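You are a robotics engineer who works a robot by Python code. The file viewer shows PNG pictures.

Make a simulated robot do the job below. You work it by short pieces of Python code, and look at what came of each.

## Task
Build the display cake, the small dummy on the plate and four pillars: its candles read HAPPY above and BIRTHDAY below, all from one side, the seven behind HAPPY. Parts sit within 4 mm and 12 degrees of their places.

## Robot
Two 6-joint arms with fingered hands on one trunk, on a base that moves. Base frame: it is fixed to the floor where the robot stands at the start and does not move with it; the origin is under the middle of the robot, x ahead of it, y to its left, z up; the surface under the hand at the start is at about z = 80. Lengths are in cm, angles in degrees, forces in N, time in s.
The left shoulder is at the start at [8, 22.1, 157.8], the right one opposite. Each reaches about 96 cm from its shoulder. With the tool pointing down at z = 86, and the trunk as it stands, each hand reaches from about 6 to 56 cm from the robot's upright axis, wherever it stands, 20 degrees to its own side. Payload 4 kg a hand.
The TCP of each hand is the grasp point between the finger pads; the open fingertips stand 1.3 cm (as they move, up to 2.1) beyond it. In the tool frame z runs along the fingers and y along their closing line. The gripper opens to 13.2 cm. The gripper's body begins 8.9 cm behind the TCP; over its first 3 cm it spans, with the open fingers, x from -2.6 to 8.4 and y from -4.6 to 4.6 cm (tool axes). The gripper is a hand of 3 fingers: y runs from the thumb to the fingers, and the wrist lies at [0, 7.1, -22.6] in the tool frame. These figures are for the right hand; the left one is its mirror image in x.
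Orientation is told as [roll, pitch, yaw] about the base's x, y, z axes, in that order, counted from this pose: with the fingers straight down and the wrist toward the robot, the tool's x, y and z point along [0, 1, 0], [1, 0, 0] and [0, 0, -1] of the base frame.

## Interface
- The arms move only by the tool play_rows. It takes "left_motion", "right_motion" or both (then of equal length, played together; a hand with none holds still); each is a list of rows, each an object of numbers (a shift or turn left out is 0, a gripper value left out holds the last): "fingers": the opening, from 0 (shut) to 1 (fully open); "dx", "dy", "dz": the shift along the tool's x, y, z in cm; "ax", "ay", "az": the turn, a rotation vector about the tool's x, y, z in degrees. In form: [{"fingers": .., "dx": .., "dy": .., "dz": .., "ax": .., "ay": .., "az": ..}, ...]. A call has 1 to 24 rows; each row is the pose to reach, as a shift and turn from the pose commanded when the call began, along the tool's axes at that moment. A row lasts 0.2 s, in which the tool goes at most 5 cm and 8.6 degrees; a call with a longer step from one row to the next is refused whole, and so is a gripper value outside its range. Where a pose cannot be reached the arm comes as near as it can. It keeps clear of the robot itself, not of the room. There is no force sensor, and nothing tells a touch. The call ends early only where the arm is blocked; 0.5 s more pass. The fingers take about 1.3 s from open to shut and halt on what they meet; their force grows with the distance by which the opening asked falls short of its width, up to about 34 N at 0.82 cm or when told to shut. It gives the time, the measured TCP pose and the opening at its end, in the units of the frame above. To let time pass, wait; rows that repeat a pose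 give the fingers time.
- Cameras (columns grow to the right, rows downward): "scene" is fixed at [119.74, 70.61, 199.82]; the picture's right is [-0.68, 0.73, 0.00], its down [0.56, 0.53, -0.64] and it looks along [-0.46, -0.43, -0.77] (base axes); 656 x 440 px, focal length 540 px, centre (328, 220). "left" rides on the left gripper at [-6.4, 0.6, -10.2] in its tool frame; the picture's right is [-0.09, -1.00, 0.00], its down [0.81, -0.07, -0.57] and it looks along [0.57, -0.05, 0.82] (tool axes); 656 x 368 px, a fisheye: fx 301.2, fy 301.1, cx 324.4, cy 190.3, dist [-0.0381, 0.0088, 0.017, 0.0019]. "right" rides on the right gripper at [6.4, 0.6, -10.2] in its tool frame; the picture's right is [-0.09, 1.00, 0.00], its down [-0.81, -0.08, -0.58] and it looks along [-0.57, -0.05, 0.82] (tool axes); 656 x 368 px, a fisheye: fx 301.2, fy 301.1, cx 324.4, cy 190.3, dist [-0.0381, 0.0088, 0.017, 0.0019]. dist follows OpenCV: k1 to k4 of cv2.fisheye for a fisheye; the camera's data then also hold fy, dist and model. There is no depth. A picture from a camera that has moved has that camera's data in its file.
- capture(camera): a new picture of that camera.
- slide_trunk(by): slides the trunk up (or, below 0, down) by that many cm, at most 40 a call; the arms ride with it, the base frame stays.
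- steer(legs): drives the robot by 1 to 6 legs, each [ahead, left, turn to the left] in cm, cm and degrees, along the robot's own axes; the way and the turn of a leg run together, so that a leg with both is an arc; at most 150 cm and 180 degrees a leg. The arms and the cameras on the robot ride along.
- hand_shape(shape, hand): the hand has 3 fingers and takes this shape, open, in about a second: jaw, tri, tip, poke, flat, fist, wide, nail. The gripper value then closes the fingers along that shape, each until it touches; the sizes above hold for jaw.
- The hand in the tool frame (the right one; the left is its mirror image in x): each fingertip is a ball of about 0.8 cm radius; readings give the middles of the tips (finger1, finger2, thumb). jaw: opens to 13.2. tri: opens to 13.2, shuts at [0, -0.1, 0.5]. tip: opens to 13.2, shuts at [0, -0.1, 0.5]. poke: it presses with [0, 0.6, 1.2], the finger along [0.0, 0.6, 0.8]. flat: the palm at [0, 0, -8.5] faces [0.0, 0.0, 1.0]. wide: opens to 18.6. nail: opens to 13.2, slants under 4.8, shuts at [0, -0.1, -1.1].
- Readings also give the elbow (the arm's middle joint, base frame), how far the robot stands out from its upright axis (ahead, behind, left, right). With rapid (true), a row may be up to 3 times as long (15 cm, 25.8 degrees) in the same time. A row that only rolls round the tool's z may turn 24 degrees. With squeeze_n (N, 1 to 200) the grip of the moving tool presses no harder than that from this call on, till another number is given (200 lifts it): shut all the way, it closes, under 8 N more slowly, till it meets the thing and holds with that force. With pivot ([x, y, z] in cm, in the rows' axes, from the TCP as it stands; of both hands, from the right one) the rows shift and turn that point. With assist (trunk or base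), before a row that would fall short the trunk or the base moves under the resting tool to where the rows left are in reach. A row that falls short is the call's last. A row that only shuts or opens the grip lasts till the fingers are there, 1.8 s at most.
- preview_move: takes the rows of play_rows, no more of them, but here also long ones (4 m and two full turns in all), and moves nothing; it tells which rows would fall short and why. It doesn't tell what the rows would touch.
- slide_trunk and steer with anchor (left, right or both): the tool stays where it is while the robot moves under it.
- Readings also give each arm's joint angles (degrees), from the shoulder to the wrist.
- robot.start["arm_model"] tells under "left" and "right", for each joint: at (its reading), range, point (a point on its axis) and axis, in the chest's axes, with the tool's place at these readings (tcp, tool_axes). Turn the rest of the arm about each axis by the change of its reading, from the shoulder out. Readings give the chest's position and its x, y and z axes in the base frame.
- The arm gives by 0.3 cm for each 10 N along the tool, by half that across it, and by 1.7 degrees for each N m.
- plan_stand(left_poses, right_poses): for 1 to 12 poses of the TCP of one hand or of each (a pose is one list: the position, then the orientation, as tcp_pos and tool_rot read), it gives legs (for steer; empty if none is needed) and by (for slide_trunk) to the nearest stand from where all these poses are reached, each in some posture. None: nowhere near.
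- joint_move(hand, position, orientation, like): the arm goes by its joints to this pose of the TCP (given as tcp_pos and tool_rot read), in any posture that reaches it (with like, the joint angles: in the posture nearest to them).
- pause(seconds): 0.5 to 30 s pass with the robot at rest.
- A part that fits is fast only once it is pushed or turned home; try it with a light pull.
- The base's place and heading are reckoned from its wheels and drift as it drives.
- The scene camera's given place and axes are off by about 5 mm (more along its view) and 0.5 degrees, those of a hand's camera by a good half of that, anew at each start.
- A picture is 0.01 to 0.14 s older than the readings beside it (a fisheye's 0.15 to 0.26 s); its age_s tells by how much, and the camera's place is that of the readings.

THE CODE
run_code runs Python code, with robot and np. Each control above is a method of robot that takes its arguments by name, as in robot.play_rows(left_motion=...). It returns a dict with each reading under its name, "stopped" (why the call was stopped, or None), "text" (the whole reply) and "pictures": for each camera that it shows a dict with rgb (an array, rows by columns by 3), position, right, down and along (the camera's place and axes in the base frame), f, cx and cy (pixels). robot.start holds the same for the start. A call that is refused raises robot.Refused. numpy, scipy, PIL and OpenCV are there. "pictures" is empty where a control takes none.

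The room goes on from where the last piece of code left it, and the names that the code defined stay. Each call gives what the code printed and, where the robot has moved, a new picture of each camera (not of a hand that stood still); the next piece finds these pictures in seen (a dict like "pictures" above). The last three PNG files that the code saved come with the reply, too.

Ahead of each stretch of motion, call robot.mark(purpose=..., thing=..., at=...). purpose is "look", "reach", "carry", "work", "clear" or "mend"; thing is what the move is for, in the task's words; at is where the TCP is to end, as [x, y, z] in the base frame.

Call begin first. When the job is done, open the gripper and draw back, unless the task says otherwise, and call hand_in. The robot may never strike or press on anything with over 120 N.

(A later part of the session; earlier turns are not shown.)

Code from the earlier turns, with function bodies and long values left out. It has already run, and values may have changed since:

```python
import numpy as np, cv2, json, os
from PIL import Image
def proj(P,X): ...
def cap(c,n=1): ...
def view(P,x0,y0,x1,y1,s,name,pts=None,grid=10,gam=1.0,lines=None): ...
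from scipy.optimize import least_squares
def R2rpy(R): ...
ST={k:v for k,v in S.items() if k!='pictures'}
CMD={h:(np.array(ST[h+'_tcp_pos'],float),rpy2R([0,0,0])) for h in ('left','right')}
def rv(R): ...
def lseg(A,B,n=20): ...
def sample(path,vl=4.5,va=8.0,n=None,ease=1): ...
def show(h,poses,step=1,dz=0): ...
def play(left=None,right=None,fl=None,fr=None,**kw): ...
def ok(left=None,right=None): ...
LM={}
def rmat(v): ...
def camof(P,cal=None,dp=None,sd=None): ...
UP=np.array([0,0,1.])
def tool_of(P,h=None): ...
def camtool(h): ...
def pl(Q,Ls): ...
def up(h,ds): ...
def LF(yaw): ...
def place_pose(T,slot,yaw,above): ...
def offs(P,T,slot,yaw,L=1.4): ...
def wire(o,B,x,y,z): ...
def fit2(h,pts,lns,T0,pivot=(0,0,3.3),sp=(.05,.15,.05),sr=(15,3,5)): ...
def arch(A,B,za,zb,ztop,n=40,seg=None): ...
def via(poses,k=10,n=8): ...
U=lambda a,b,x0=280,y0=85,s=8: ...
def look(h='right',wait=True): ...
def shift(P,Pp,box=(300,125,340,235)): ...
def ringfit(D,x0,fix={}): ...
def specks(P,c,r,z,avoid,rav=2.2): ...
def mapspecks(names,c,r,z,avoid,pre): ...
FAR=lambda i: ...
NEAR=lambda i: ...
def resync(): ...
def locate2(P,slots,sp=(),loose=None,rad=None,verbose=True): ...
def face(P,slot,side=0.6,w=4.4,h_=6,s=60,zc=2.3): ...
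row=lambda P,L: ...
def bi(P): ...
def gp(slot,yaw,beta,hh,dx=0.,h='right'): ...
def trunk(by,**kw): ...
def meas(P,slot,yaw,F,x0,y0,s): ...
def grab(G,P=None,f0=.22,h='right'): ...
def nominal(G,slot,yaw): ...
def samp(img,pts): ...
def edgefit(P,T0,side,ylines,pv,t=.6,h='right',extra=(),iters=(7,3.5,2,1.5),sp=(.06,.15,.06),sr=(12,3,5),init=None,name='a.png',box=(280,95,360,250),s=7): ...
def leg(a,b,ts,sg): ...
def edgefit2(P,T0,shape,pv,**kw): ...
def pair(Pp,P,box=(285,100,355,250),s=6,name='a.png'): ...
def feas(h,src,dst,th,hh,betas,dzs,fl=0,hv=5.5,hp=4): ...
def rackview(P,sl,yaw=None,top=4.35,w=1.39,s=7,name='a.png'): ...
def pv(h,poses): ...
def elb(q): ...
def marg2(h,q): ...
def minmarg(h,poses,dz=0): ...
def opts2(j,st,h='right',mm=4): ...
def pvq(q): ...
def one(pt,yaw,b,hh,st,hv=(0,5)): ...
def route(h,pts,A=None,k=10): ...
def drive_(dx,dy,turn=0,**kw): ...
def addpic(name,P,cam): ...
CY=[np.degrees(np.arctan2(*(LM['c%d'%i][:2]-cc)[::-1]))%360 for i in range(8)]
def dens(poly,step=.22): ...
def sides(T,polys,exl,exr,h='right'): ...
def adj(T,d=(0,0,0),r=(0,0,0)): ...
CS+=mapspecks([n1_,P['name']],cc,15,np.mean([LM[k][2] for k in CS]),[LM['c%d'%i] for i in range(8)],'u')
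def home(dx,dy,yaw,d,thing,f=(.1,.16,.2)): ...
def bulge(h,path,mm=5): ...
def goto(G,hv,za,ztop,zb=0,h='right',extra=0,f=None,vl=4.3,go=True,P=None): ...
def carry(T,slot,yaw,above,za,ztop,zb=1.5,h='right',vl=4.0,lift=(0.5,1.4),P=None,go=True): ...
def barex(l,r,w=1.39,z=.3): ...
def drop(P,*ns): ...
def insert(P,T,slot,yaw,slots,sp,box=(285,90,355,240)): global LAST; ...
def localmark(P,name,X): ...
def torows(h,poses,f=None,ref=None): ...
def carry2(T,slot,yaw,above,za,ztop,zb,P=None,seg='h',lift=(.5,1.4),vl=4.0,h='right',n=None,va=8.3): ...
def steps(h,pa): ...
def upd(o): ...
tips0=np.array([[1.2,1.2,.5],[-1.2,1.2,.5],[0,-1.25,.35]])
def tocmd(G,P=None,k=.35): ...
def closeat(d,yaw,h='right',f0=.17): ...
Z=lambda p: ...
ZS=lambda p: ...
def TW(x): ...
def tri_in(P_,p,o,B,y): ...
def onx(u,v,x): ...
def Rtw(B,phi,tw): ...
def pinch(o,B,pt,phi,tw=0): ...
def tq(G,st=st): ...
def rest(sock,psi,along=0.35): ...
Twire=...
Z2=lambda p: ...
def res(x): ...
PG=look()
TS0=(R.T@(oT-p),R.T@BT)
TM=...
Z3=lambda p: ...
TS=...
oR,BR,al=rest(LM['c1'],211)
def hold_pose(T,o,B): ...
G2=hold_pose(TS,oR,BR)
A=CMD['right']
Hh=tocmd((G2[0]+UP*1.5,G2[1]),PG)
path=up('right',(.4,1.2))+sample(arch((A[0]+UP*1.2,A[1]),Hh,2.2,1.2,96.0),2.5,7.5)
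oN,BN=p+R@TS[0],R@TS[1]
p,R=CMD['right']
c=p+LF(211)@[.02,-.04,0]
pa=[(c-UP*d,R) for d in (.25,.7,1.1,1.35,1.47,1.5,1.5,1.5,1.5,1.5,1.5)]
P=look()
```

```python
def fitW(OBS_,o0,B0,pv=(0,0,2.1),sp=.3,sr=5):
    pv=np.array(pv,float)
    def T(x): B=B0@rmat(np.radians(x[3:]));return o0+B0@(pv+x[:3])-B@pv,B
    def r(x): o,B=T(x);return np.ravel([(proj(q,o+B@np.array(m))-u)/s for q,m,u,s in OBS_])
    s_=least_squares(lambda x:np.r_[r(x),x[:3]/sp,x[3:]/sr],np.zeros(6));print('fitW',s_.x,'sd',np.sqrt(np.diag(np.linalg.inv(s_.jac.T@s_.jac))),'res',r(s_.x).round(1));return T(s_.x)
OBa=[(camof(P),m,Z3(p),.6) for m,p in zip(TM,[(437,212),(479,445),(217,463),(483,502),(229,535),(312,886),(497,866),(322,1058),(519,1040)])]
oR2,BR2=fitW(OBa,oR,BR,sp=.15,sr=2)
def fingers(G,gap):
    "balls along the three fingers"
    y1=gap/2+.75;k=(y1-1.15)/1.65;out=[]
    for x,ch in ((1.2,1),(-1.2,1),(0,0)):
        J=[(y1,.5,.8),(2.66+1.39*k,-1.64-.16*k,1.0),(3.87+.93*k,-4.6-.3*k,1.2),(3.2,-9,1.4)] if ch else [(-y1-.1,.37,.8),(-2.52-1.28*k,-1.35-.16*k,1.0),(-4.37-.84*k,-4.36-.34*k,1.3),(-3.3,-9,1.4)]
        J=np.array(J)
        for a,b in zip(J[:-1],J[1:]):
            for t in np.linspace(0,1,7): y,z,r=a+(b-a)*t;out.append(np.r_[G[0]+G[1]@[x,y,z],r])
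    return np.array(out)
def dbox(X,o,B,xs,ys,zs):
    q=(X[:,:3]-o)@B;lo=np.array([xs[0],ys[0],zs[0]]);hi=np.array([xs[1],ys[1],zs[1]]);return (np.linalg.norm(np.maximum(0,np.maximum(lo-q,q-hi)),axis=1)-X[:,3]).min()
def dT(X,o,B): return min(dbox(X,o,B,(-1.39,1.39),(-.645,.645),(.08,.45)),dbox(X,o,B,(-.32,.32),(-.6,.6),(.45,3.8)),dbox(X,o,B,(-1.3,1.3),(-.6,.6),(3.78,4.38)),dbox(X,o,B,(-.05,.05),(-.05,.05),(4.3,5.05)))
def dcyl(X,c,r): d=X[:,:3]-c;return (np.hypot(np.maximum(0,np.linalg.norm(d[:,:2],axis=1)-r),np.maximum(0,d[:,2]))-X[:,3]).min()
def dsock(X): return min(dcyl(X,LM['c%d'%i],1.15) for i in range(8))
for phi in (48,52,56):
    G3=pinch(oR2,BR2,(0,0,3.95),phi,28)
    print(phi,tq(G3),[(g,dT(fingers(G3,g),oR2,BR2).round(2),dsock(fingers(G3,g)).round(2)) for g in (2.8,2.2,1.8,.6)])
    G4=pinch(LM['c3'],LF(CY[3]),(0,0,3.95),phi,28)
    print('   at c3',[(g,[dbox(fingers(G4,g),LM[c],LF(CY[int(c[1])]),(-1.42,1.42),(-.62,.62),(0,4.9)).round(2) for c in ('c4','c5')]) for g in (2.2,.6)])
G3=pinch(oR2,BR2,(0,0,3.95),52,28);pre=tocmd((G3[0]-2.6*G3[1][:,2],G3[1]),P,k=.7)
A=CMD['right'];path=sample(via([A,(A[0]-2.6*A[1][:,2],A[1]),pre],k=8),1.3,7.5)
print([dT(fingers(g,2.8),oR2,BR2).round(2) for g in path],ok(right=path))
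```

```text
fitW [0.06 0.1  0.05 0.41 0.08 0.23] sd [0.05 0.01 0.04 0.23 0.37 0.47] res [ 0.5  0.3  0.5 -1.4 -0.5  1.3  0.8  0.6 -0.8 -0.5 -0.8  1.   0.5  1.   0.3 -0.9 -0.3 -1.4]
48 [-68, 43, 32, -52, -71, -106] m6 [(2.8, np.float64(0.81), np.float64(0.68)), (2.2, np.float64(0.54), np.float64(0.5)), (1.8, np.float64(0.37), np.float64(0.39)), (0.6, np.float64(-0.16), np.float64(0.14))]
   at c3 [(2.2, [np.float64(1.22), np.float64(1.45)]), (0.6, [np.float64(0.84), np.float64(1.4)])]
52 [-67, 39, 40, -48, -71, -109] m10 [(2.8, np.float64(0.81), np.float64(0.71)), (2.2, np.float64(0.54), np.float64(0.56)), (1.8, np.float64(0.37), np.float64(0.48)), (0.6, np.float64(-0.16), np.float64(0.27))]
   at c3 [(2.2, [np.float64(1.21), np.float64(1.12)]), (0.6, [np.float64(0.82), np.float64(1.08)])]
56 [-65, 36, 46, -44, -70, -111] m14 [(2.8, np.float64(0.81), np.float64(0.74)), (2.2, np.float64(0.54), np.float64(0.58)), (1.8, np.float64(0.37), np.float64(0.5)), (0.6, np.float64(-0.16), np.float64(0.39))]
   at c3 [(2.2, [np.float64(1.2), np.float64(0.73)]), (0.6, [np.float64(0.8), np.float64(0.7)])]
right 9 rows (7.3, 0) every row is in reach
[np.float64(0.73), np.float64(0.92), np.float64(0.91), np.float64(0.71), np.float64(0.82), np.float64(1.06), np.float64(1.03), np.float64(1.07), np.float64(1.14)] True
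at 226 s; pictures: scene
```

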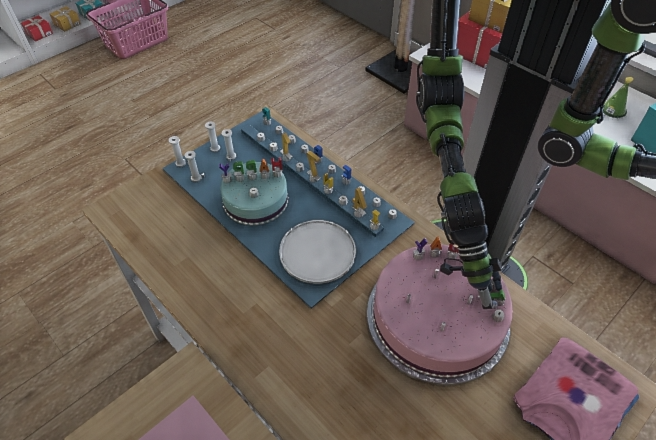

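```python
G3=pinch(oR2,BR2,(0,0,3.95),50,28);pre=tocmd((G3[0]-2.6*G3[1][:,2],G3[1]),P,k=.7)
path=sample(via([A,(A[0]-2.6*A[1][:,2],A[1]),pre],k=8),1.3,7.5)
robot.mark(purpose='mend',thing='dropped T candle, new grip',at=[float(x) for x in G3[0]])
play(right=path)
P=look();locate2(P,[],CS,.2);LAST=P
Image.fromarray(np.hstack([view(P,260,70,360,220,7,None,gam=.7,lines=pl(camof(P),Twire(oR2,BR2))),view(P,260,70,360,220,7,None,gam=.7)])).save('a.png')
```

```text
right t 228.3 at [44.1  56.34 95.42] [12.8, 6.7, -175.7] err [-0.02  0.19  0.03] [-0.01 -0.21 -0.38] gap 2.84 q [ -68.   39.   46.  -48.  -75. -112.] chest [2.99, 27.46, 150.68]
R73 specks 17 marks 17 rms 0.16 DP [ 0.08  0.04  0.04 -0.08  0.08 -0.02] sd [0.03 0.05 0.05]
at 229 s; pictures: scene, right, a.png
```

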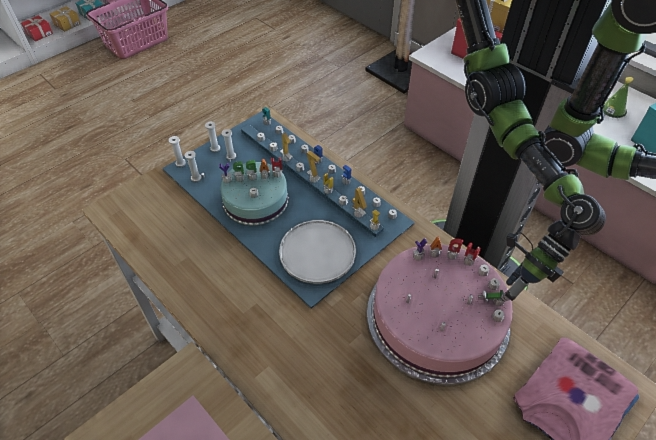

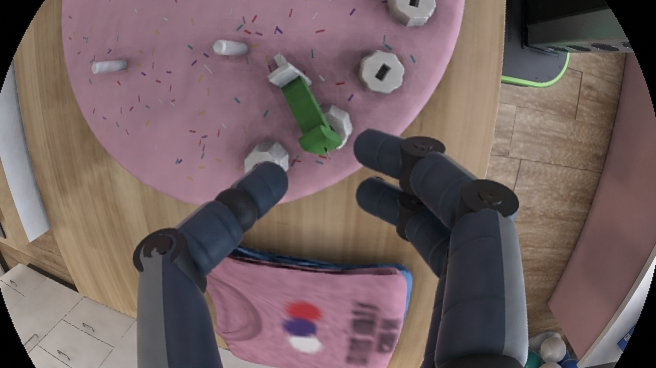

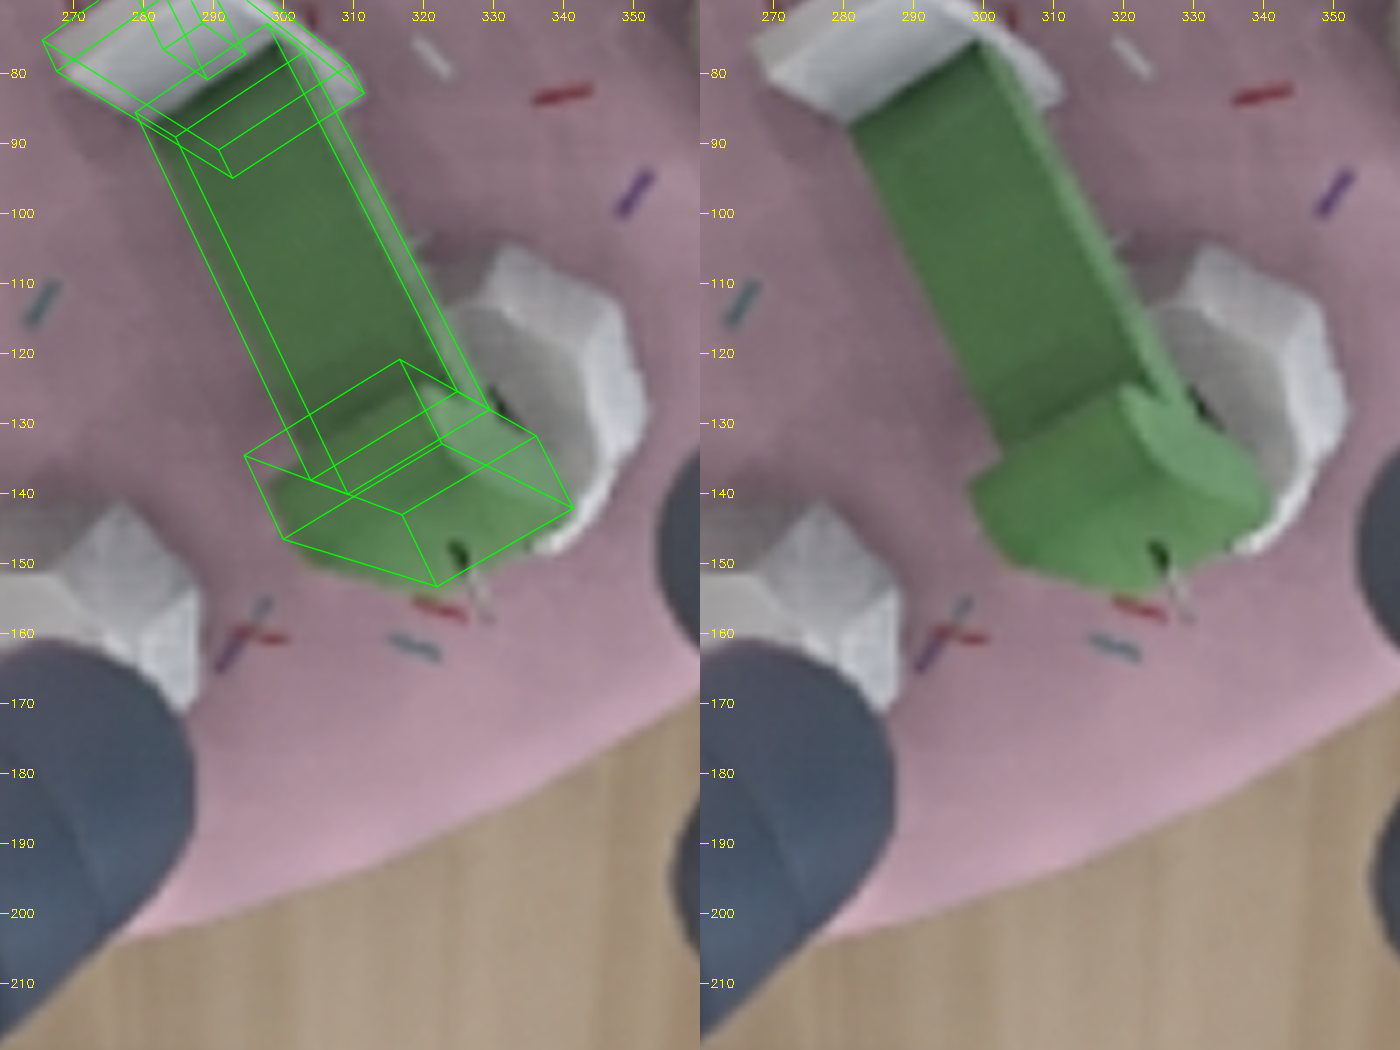

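```python
Z4=lambda p:U(*p,260,70,7)
OBb=[(camof(P),m,Z4(p),.6) for m,p in [((1.39,.645,.45),(68,80)),((-1.39,-.645,.45),(364,100)),((.32,.6,.45),(150,127)),((.32,-.6,.45),(282,42)),((0,0,4.4),(455,545))]]
oR3,BR3=fitW(OBa+OBb,oR2,BR2,sp=.15,sr=2)
G3=pinch(oR3,BR3,(0,0,3.9),50,28);C=tocmd(G3,P,k=.7);A=CMD['right']
pa=[(A[0]+(C[0]-A[0])*t,lseg(A,C,10)[int(min(1,t*2)*10)][1]) for t in (.15,.42,.72,.93,1)]
play(right=pa,fr=[.2,.19,.175,.16,.155])
P=look();locate2(P,[],CS,.15);LAST=P
p,R=tool_of(P);tipsP=np.array([[1.2,1.1,.48],[0,-1.22,.37],[-1.2,.95,.5]])
print([(BR3.T@(p+R@t-oR3)).round(2) for t in tipsP])
Image.fromarray(np.hstack([view(P,260,70,360,220,7,None,gam=.7,lines=pl(camof(P),Twire(oR3,BR3))),view(P,260,70,360,220,7,None,gam=.7)])).save('a.png')
```

```text
fitW [-0.11  0.    0.08  0.03  0.29 -0.14] sd [0.01 0.01 0.01 0.21 0.28 0.41] res [ 0.1  1.6  0.2 -1.1  0.1  1.6  0.5  0.7 -0.3 -0.4 -0.6  0.8  0.3  0.7  0.6 -1.5 -0.5 -2.1 -0.   0.9  2.2  1.4 -1.1 -0.6 -1.1 -1.3 -0.8 -1.2]
right t 230.1 at [44.48 55.87 92.98] [12.7, 6.8, -175.5] err [0.05 0.11 0.18] [-0.14 -0.27  0.07] gap 1.97 q [ -67.   40.   39.  -49.  -71. -109.] chest [3.01, 27.41, 150.68]
R74 specks 16 marks 16 rms 0.19 DP [ 0.11  0.08 -0.08 -0.07  0.05 -0.05] sd [0.02 0.04 0.04]
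[array([ 0.01, -1.25,  3.84]), array([0.1 , 1.36, 3.9 ]), array([-1.33,  0.  ,  5.4 ])]
at 231 s; pictures: scene, right, a.png
```

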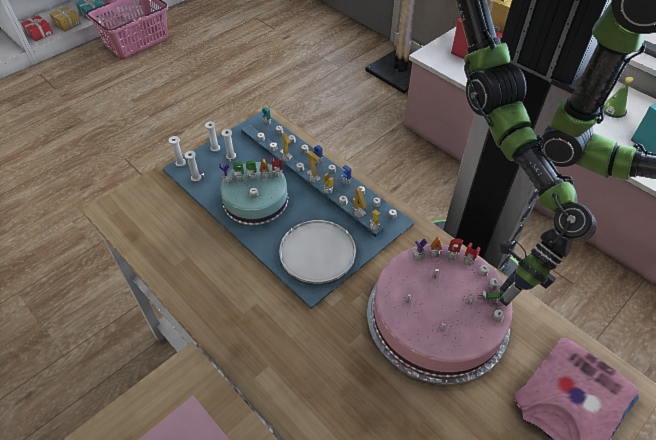

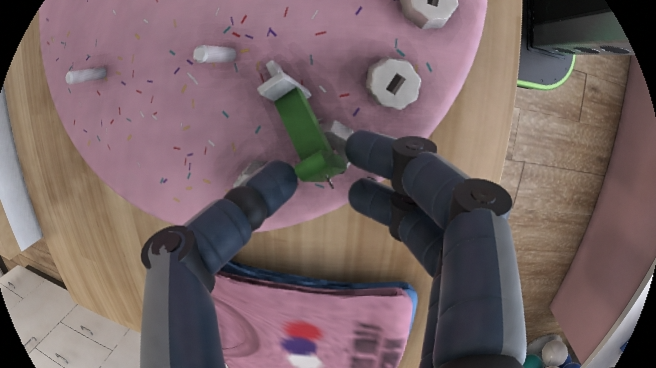

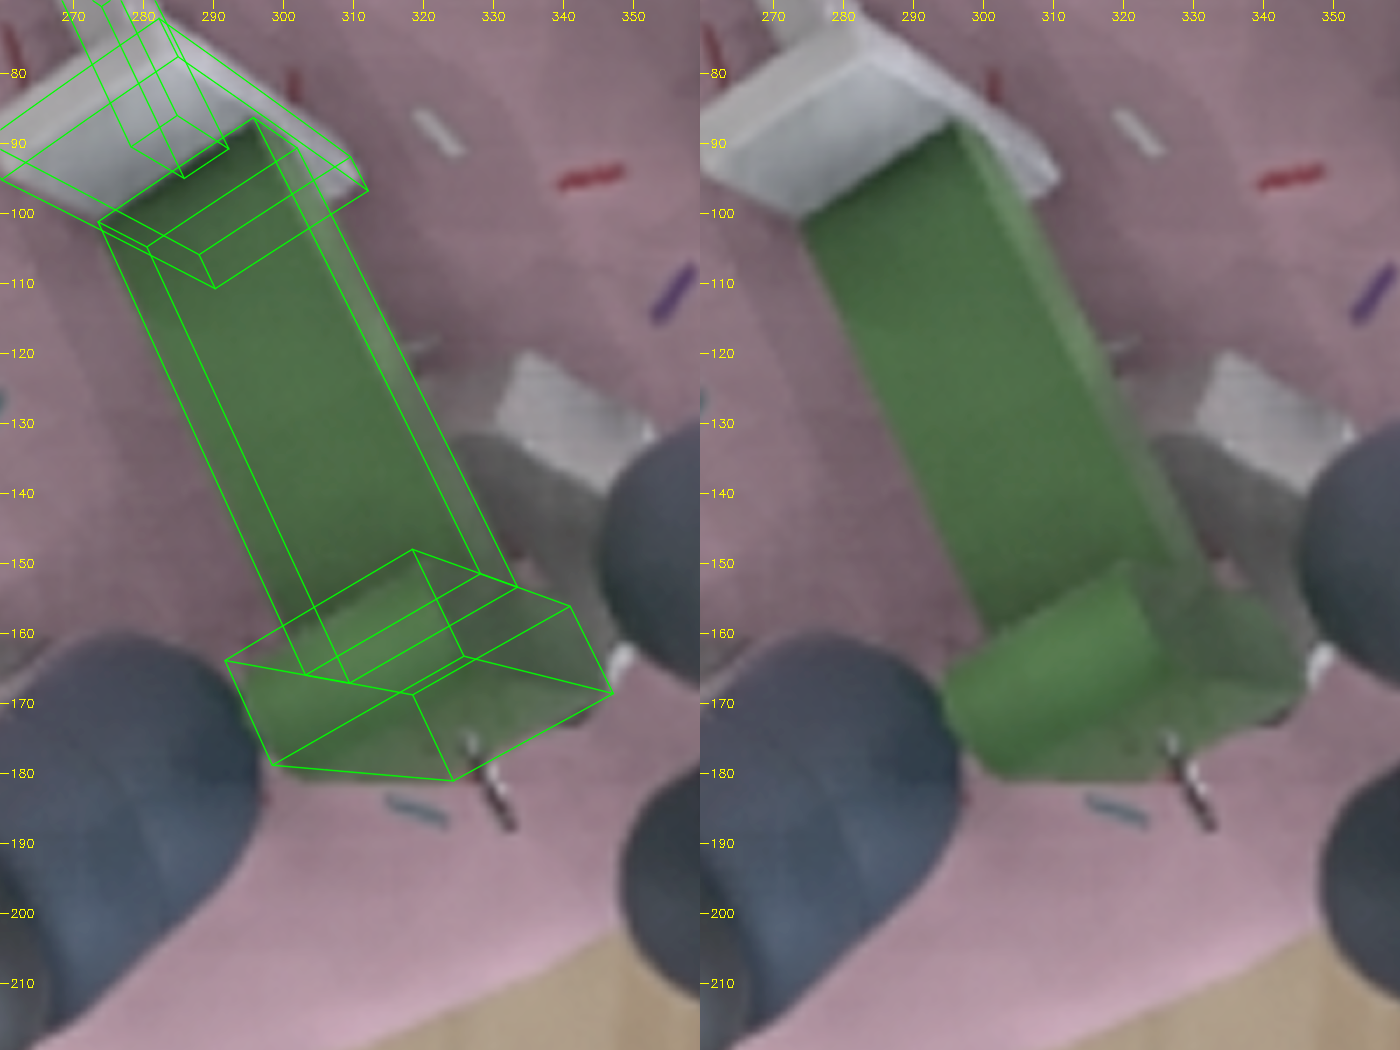

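```python
p,R=CMD['right'];C=(p+BR3@[-.04,-.04,.03],R)
play(right=[C]*3,fr=[.14,.12,0]);print(ST['right_fingertips'])
PG=look();locate2(PG,[],CS,.15)
p,R=tool_of(PG);TR0=(R.T@(oR3-p),R.T@BR3)
Image.fromarray(np.hstack([view(PG,250,55,350,205,7,None,gam=.7,lines=pl(camof(PG),Twire(oR3,BR3))),view(PG,250,55,350,205,7,None,gam=.7)])).save('a.png')
print([(TR0[1].T@(t-TR0[0])).round(2) for t in PG['tips']])
```

```text
right t 232.3 at [44.41 55.9  93.03] [12.7, 6.8, -175.6] err [0.03 0.13 0.26] [-0.14 -0.27 -0.03] gap 0.22 q [ -67.   40.   39.  -49.  -71. -108.] chest [2.99, 27.53, 150.89]
[[1.17, 1.16, 0.64], [-1.21, 0.65, 0.48], [-0.02, -1.09, 0.39]]
R75 specks 16 marks 16 rms 0.2 DP [ 0.13  0.1  -0.04 -0.07  0.05 -0.04] sd [0.02 0.04 0.04]
[array([-0.21, -1.54,  3.93]), array([-1.05,  0.5 ,  5.42]), array([0.01, 1.1 , 4.18])]
at 233 s; pictures: scene, right, a.png
```

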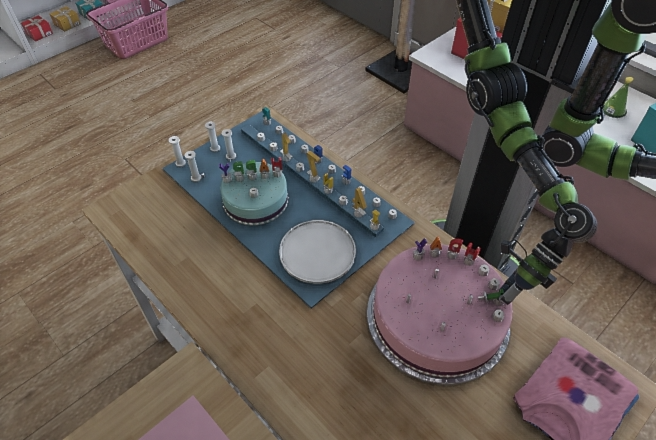

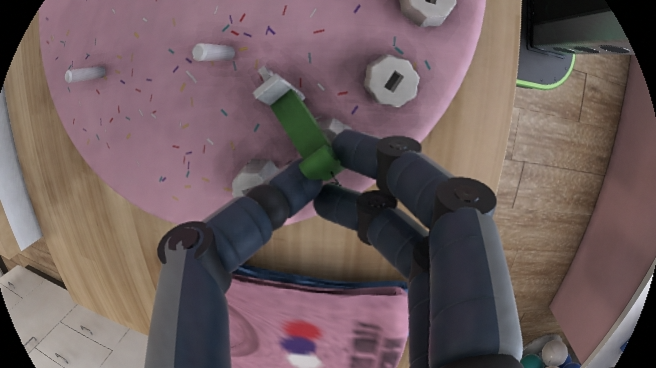

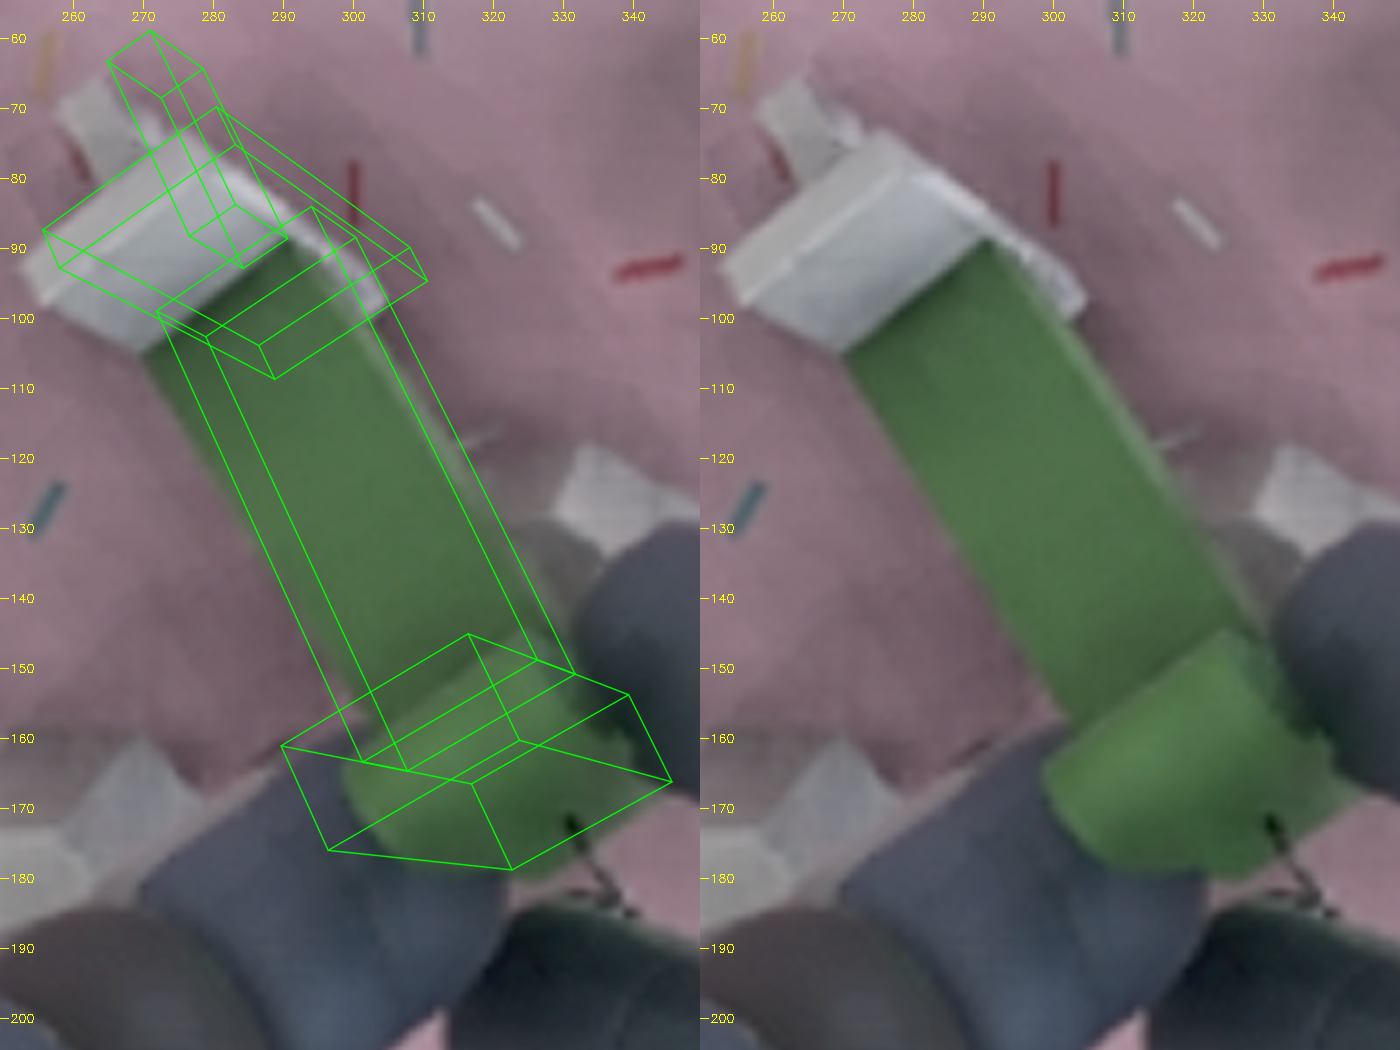

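```python
Z5=lambda p:U(*p,250,55,7)
pts=[(m,Z5(p),s,s) for m,p,s in [((1.39,.645,.08),(18,272),.7),((1.39,-.645,.08),(183,130),.7),((1.39,.645,.45),(42,308),.7),((1.39,-.645,.45),(208,172),.7),((-1.39,-.645,.45),(388,305),.7),((.32,.6,.45),(140,355),.6),((.32,-.6,.45),(287,238),.6),((0,0,4.4),(568,820),.6)]]
lns=[((.32,.6,.5),(.32,.6,3.7),Z5((375,722)),.4),((.32,.6,.5),(.32,.6,3.7),Z5((255,535)),.4),((-.32,-.6,.5),(-.32,-.6,3.7),Z5((530,565)),.5),((1.12,.6,3.79),(1.12,-.6,3.79),Z5((430,692)),.8)]
TR=fit2('right',pts,lns,TR0,pivot=(0,0,3.9),sp=(.12,.3,.15),sr=(10,3,10))
print([(TR[1].T@(t-TR[0])).round(2) for t in PG['tips']])
Qt=camtool('right')
view(PG,250,55,350,205,7,'a.png',gam=.7,lines=pl(Qt,Twire(*TR)))
G4=place_pose(TR,LM['c3'],CY[3],0);print(tq(G4),tq((G4[0]+6*UP,G4[1])),R2rpy(G4[1]))
print([(g,[dbox(fingers(G4,g),LM[c],LF(CY[int(c[1])]),(-1.42,1.42),(-.62,.62),(0,4.9)).round(2) for c in ('c4','c5')]) for g in (2.2,.6)])
print('camera',LF(CY[3]).T@(G4[0]+G4[1]@[8.4,0,-8.9]-LM['c3']))
```

```text
fit [-0.04 -0.2   0.08  7.6   0.08 -2.05] res [ 0.  -0.4 -0.1 -0.1  0.4  0.6  0.5 -0.2  1.   0.8 -0.3  0.  -0.4 -0.5 -0.3 -1.4 -0.4 -0.3  0.4 -1.7]
[array([-0.12, -1.34,  4.02]), array([-1.04,  0.84,  5.23]), array([-0.  ,  1.32,  3.92])]
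[-52, -2, 99, -15, -62, -70] m40 [-52, -1, 108, -14, -72, -73] m39 [-43.67 -28.08 149.4 ]
[(2.2, [np.float64(1.56), np.float64(1.47)]), (0.6, [np.float64(1.2), np.float64(1.43)])]
camera [11.72 -2.87  5.1 ]
at 233 s; pictures: a.png
```

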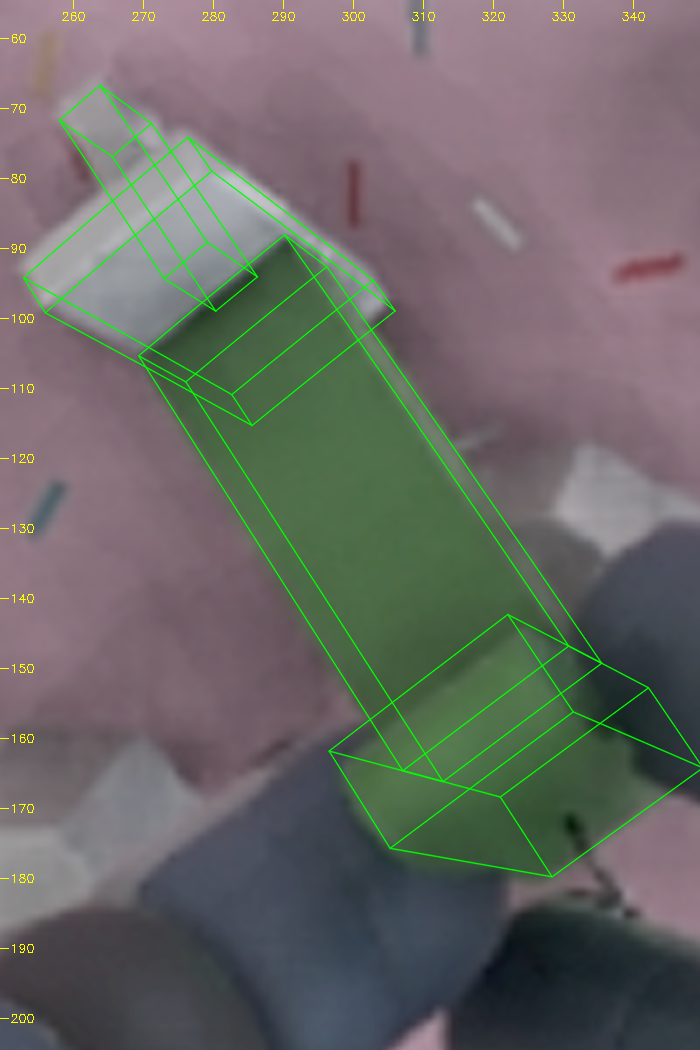

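```python
def handballs(G):
    L=[(x,y,z,1.5) for x in (-1.3,1.3) for y in (-3.1,0,3.1) for z in (-10.4,-13)]+[(x,y,-10.4,1.5) for x in (4,6.9) for y in (-1.6,1.6)]
    return np.array([np.r_[G[0]+G[1]@l[:3],l[3]] for l in L])
def Tballs(G,T):
    L=[(0,0,-1.2,.35),(0,0,-.5,.35),(1,0,.3,.7),(-1,0,.3,.7),(0,0,2,.7),(1,0,4.1,.7),(-1,0,4.1,.7)]
    return np.array([np.r_[G[0]+G[1]@(T[0]+T[1]@l[:3]),l[3]] for l in L])
DONE=['c4','c5','c6','c7']
def dlet(X): return min(dbox(X,LM[c],LF(CY[int(c[1])]),(-1.42,1.42),(-.62,.62),(0,5.0)) for c in DONE)
A=CMD['right'];Hh=tocmd(place_pose(TR,LM['c3'],CY[3],3.4),PG,k=.5)
path=up('right',(.4,1.2))+sample(arch((A[0]+UP*1.2,A[1]),Hh,2.8,.6,99.3),2.5,7.5)
for g in path: print(g[0],dsock(Tballs(g,TR)).round(1),dlet(Tballs(g,TR)).round(1),dlet(fingers(g,.4)).round(1),dlet(handballs(g)).round(1),tq(g))
print(ok(right=path))
```

```text
[44.38 55.77 93.17] 0.0 8.7 8.8 8.8 [-67, 40, 39, -49, -72, -108] m10
[44.38 55.77 93.97] 0.8 8.7 8.8 9.5 [-67, 39, 41, -49, -73, -110] m11
[44.37 55.77 95.17] 1.2 8.7 8.8 10.5 [-67, 38, 45, -48, -75, -112] m13
[44.23 55.47 97.54] 3.0 8.3 8.8 12.1 [-67, 35, 55, -46, -79, -115] m18
[43.86 54.73 98.94] 4.1 7.4 8.3 12.4 [-65, 31, 65, -42, -82, -114] m23
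[43.5  54.   99.28] 4.1 6.5 7.7 11.8 [-64, 28, 72, -39, -83, -111] m27
[43.13 53.26 99.3 ] 3.7 5.5 7.0 11.0 [-63, 24, 78, -35, -83, -107] m29
[42.77 52.52 99.3 ] 3.4 4.7 6.3 10.2 [-61, 21, 83, -32, -83, -103] m32
[42.4  51.78 99.3 ] 3.2 3.9 5.7 9.1 [-59, 17, 88, -29, -82, -99] m32
[42.04 51.05 99.3 ] 2.8 3.1 5.1 8.0 [-58, 14, 92, -26, -81, -94] m34
[41.67 50.31 99.3 ] 2.3 2.5 4.6 7.0 [-56, 10, 96, -23, -79, -89] m36
[41.31 49.57 99.31] 2.0 2.0 4.1 6.1 [-55, 7, 99, -20, -76, -84] m38
[40.94 48.84 99.5 ] 2.1 1.5 3.5 5.6 [-54, 3, 102, -17, -73, -79] m41
[40.58 48.1  99.75] 2.3 1.3 3.0 5.6 [-52, 0, 104, -15, -70, -74] m42
[40.41 47.77 99.32] 1.9 1.2 2.3 5.3 [-52, -2, 105, -14, -68, -72] m42
right 15 rows (10.2, 0) every row is in reach
True
at 233 s; pictures: scene
```

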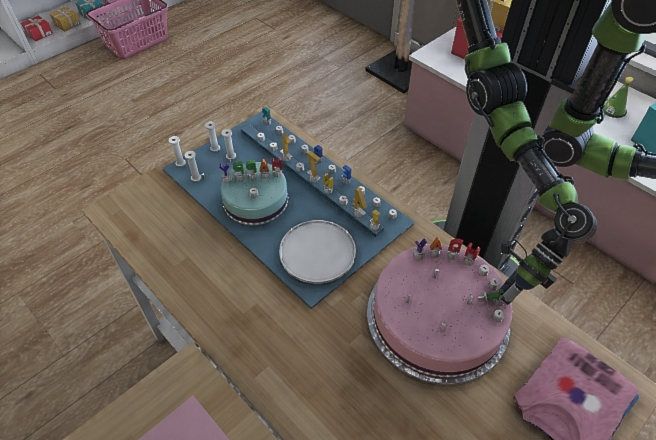

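```python
robot.mark(purpose='carry',thing='T candle',at=[float(x) for x in G4[0]])
play(right=path)
P=look();locate2(P,[],CS,.2);LAST=P
offs(P,TR,LM['c3'],CY[3])
Image.fromarray(np.hstack([view(P,240,25,350,205,6,None,gam=.7,lines=pl(Qt,Twire(*TR))+pl(camof(P),wire(LM['c3'],LF(CY[3]),(-.41,.41),(-.22,.22),(0,0)))),view(P,240,25,350,205,6,None,gam=.7)])).save('a.png')
```

```text
right t 236.3 at [40.42 47.83 99.57] [-44.0, -28.2, 149.3] err [0.01 0.06 0.25] [ 0.09 -0.18 -0.27] gap 0.12 q [-52.  -2. 105. -14. -68. -72.] chest [2.9, 27.34, 150.85]
  res R76 u51 [-1.43  0.5 ]
  res R76 u52 [-0.12 -1.18]
  res R76 u52 [-0.23 -1.14]
R76 specks 31 marks 31 rms 0.19 DP [ 0.02  0.2  -0.02  0.01 -0.02 -0.06] sd [0.02 0.03 0.03]
base [-0.11 -0.13  3.56] tip [-0.12 -0.13  2.16] turn [-0.03  0.41 -0.23]
at 237 s; pictures: scene, right, a.png
```

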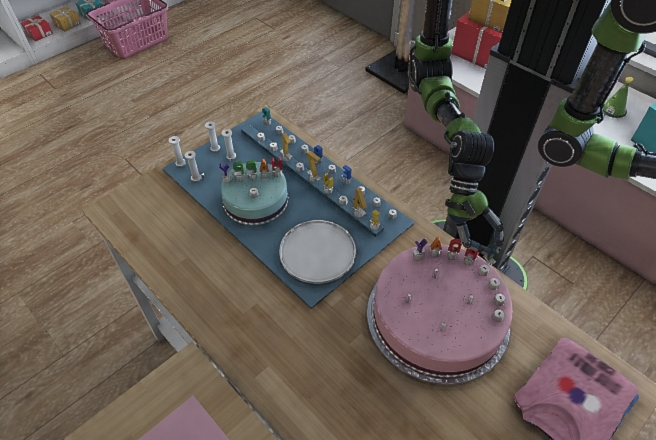

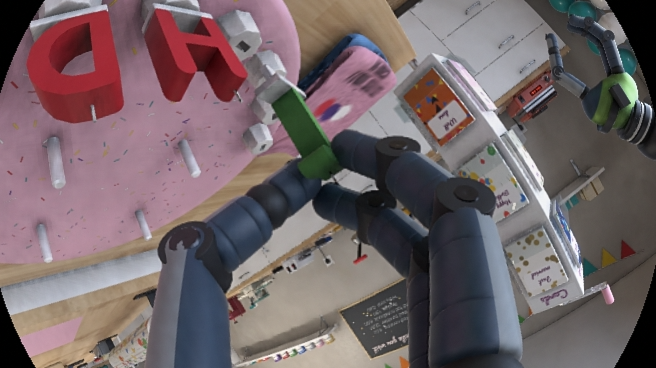

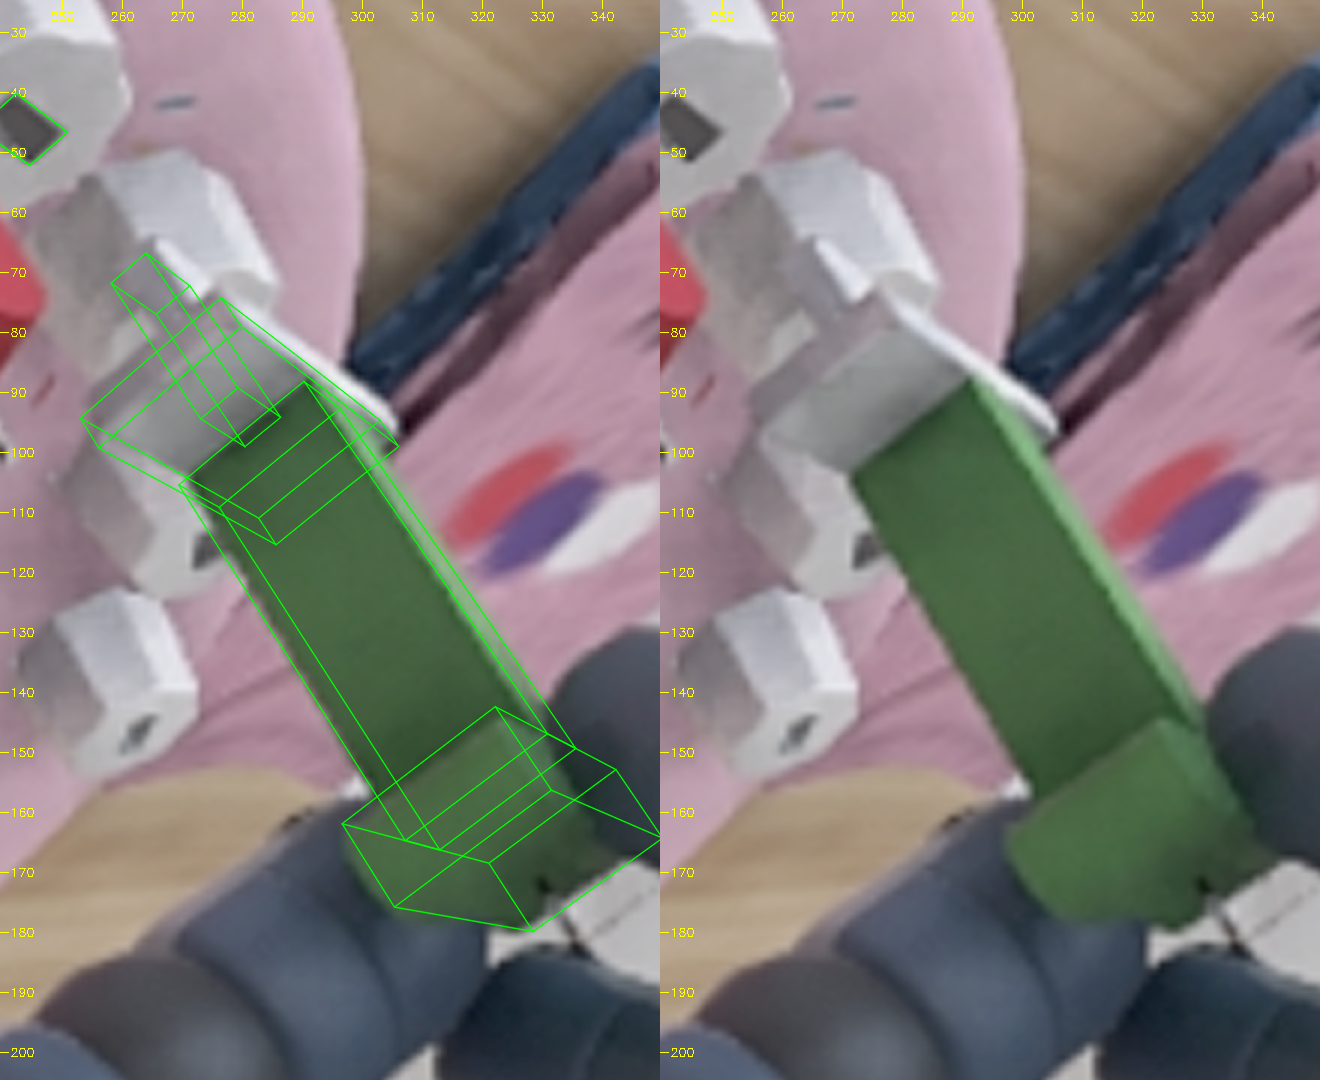

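```python
view(P,245,55,325,125,14,'a.png',gam=.8,grid=5)
view(P,285,125,355,195,14,'b.png',gam=.6,grid=5)
S=addpic('S22',cap('scene',6),'scene');p,R=tool_of(P)
view(S,470,230,510,285,20,'c.png',gam=.7,lines=pl(camof(S),Twire(p+R@TR[0],R@TR[1])))
```

```text
at 237 s; pictures: a.png, b.png, c.png
```

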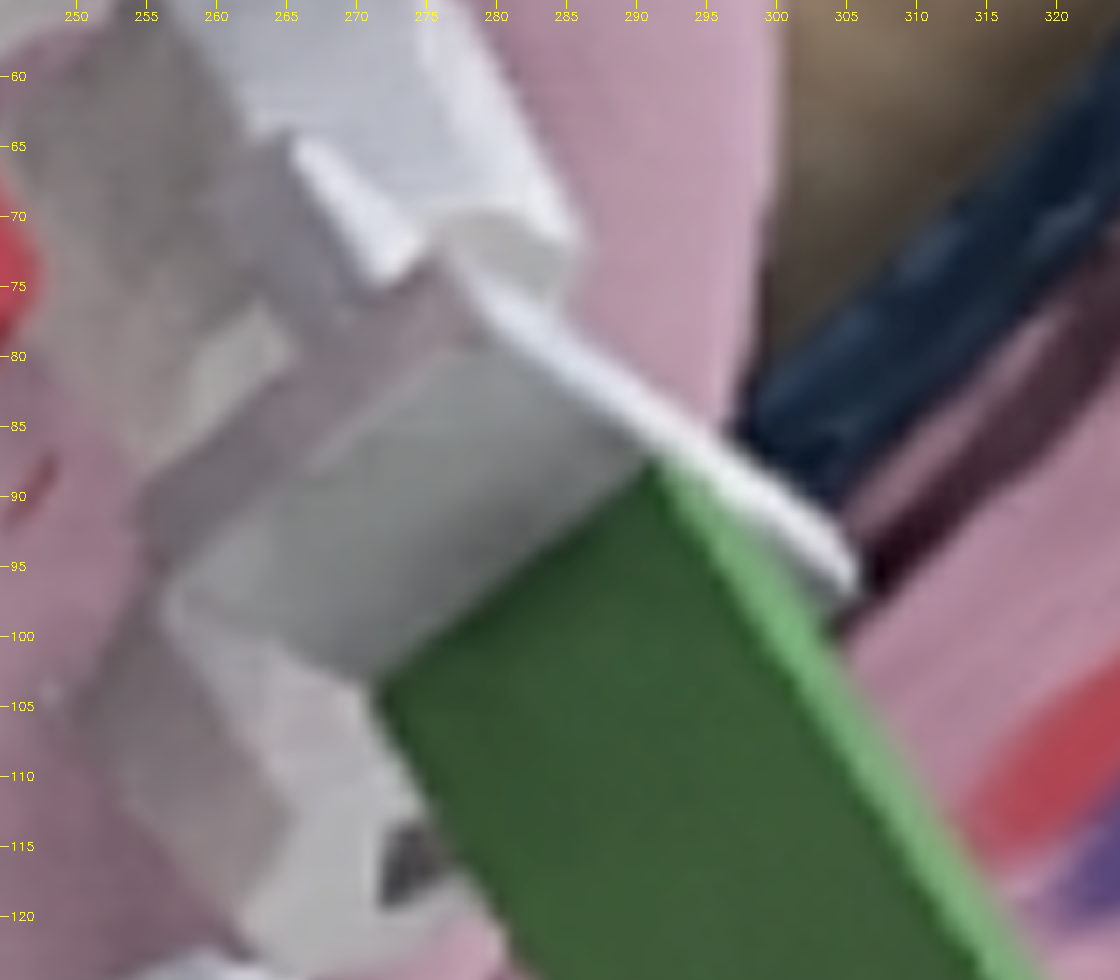

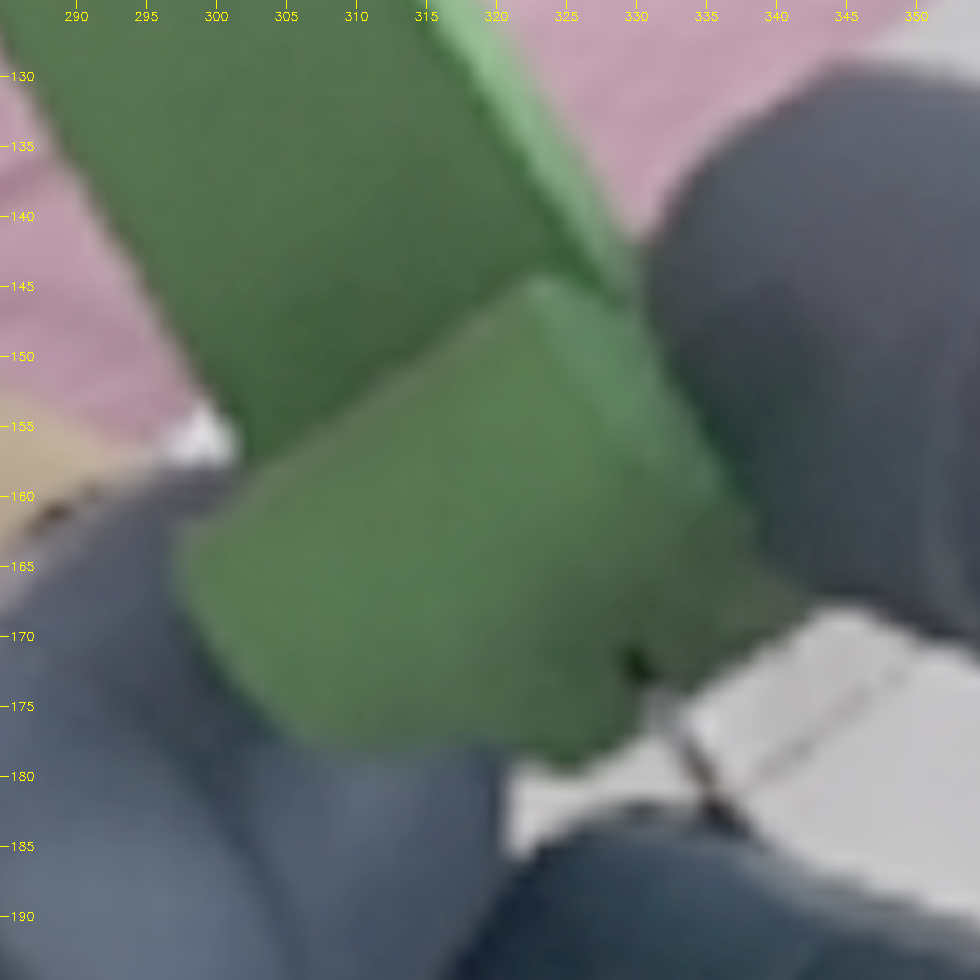

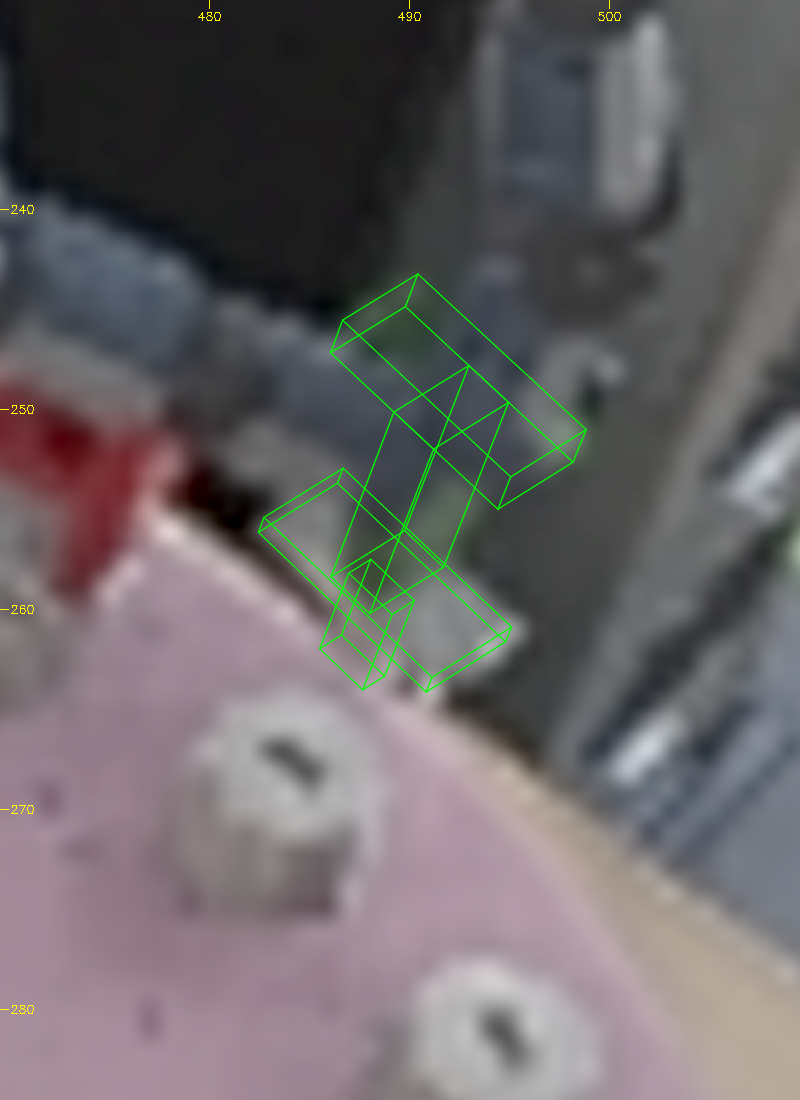

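```python
Za=lambda p:U(*p,245,55,14);Zb=lambda p:U(*p,285,125,14)
pts=[(m,Za(p),s,s) for m,p,s in [((1.39,.645,.08),(133,505),1.),((1.39,-.645,.08),(437,245),.7),((1.39,.645,.45),(165,590),.7),((1.39,-.645,.45),(488,328),.6),((-1.39,-.645,.45),(860,592),.6),((-1.39,-.645,.08),(830,520),.8),((.32,.6,.45),(370,695),.6),((.32,-.6,.45),(655,458),.5),((.36,-.18,-1.4),(288,135),.8)]]+[((0,0,4.4),Zb((632,660)),.6,.6)]
lns=[((.32,.6,.5),(.32,.6,3.7),Zb((205,385)),.4),((.32,.6,.5),(.32,.6,3.7),Za((500,930)),.4),((-.32,-.6,.5),(-.32,-.6,3.7),Zb((625,228)),.4),((.32,-.6,.5),(.32,-.6,3.7),Zb((560,222)),.4)]
TR1=fit2('right',pts,lns,TR,pivot=(0,0,3.9),sp=(.06,.1,.08),sr=(5,3,5))
print([(TR1[1].T@(t-TR1[0])).round(2) for t in P['tips']])
offs(P,TR1,LM['c3'],CY[3])
view(S,470,230,510,285,20,'c.png',gam=.7,lines=pl(camof(S),Twire(p+R@TR1[0],R@TR1[1]))+pl(camof(S),wire(LM['c3'],LF(CY[3]),(-.41,.41),(-.22,.22),(0,0))))
view(P,245,55,325,125,14,'a.png',gam=.8,grid=5,lines=pl(Qt,Twire(*TR1)))
```

```text
fit [ 0.    0.04 -0.01 -2.02 -0.82  1.25] res [-1.4  1.   0.6 -0.  -0.   1.3  1.   0.3  1.2  0.3 -0.3 -0.2 -1.1 -0.5 -0.3 -0.4  0.1  0.1 -0.5 -0.6 -0.6 -0.1  0.   0.7]
[array([-0.09, -1.19,  3.87]), array([-1.01,  0.78,  5.28]), array([-0.05,  1.26,  3.89])]
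base [-0.05 -0.23  3.55] tip [-0.04 -0.28  2.15] turn [-2.04 -0.41  1.02]
at 237 s; pictures: c.png, a.png
```

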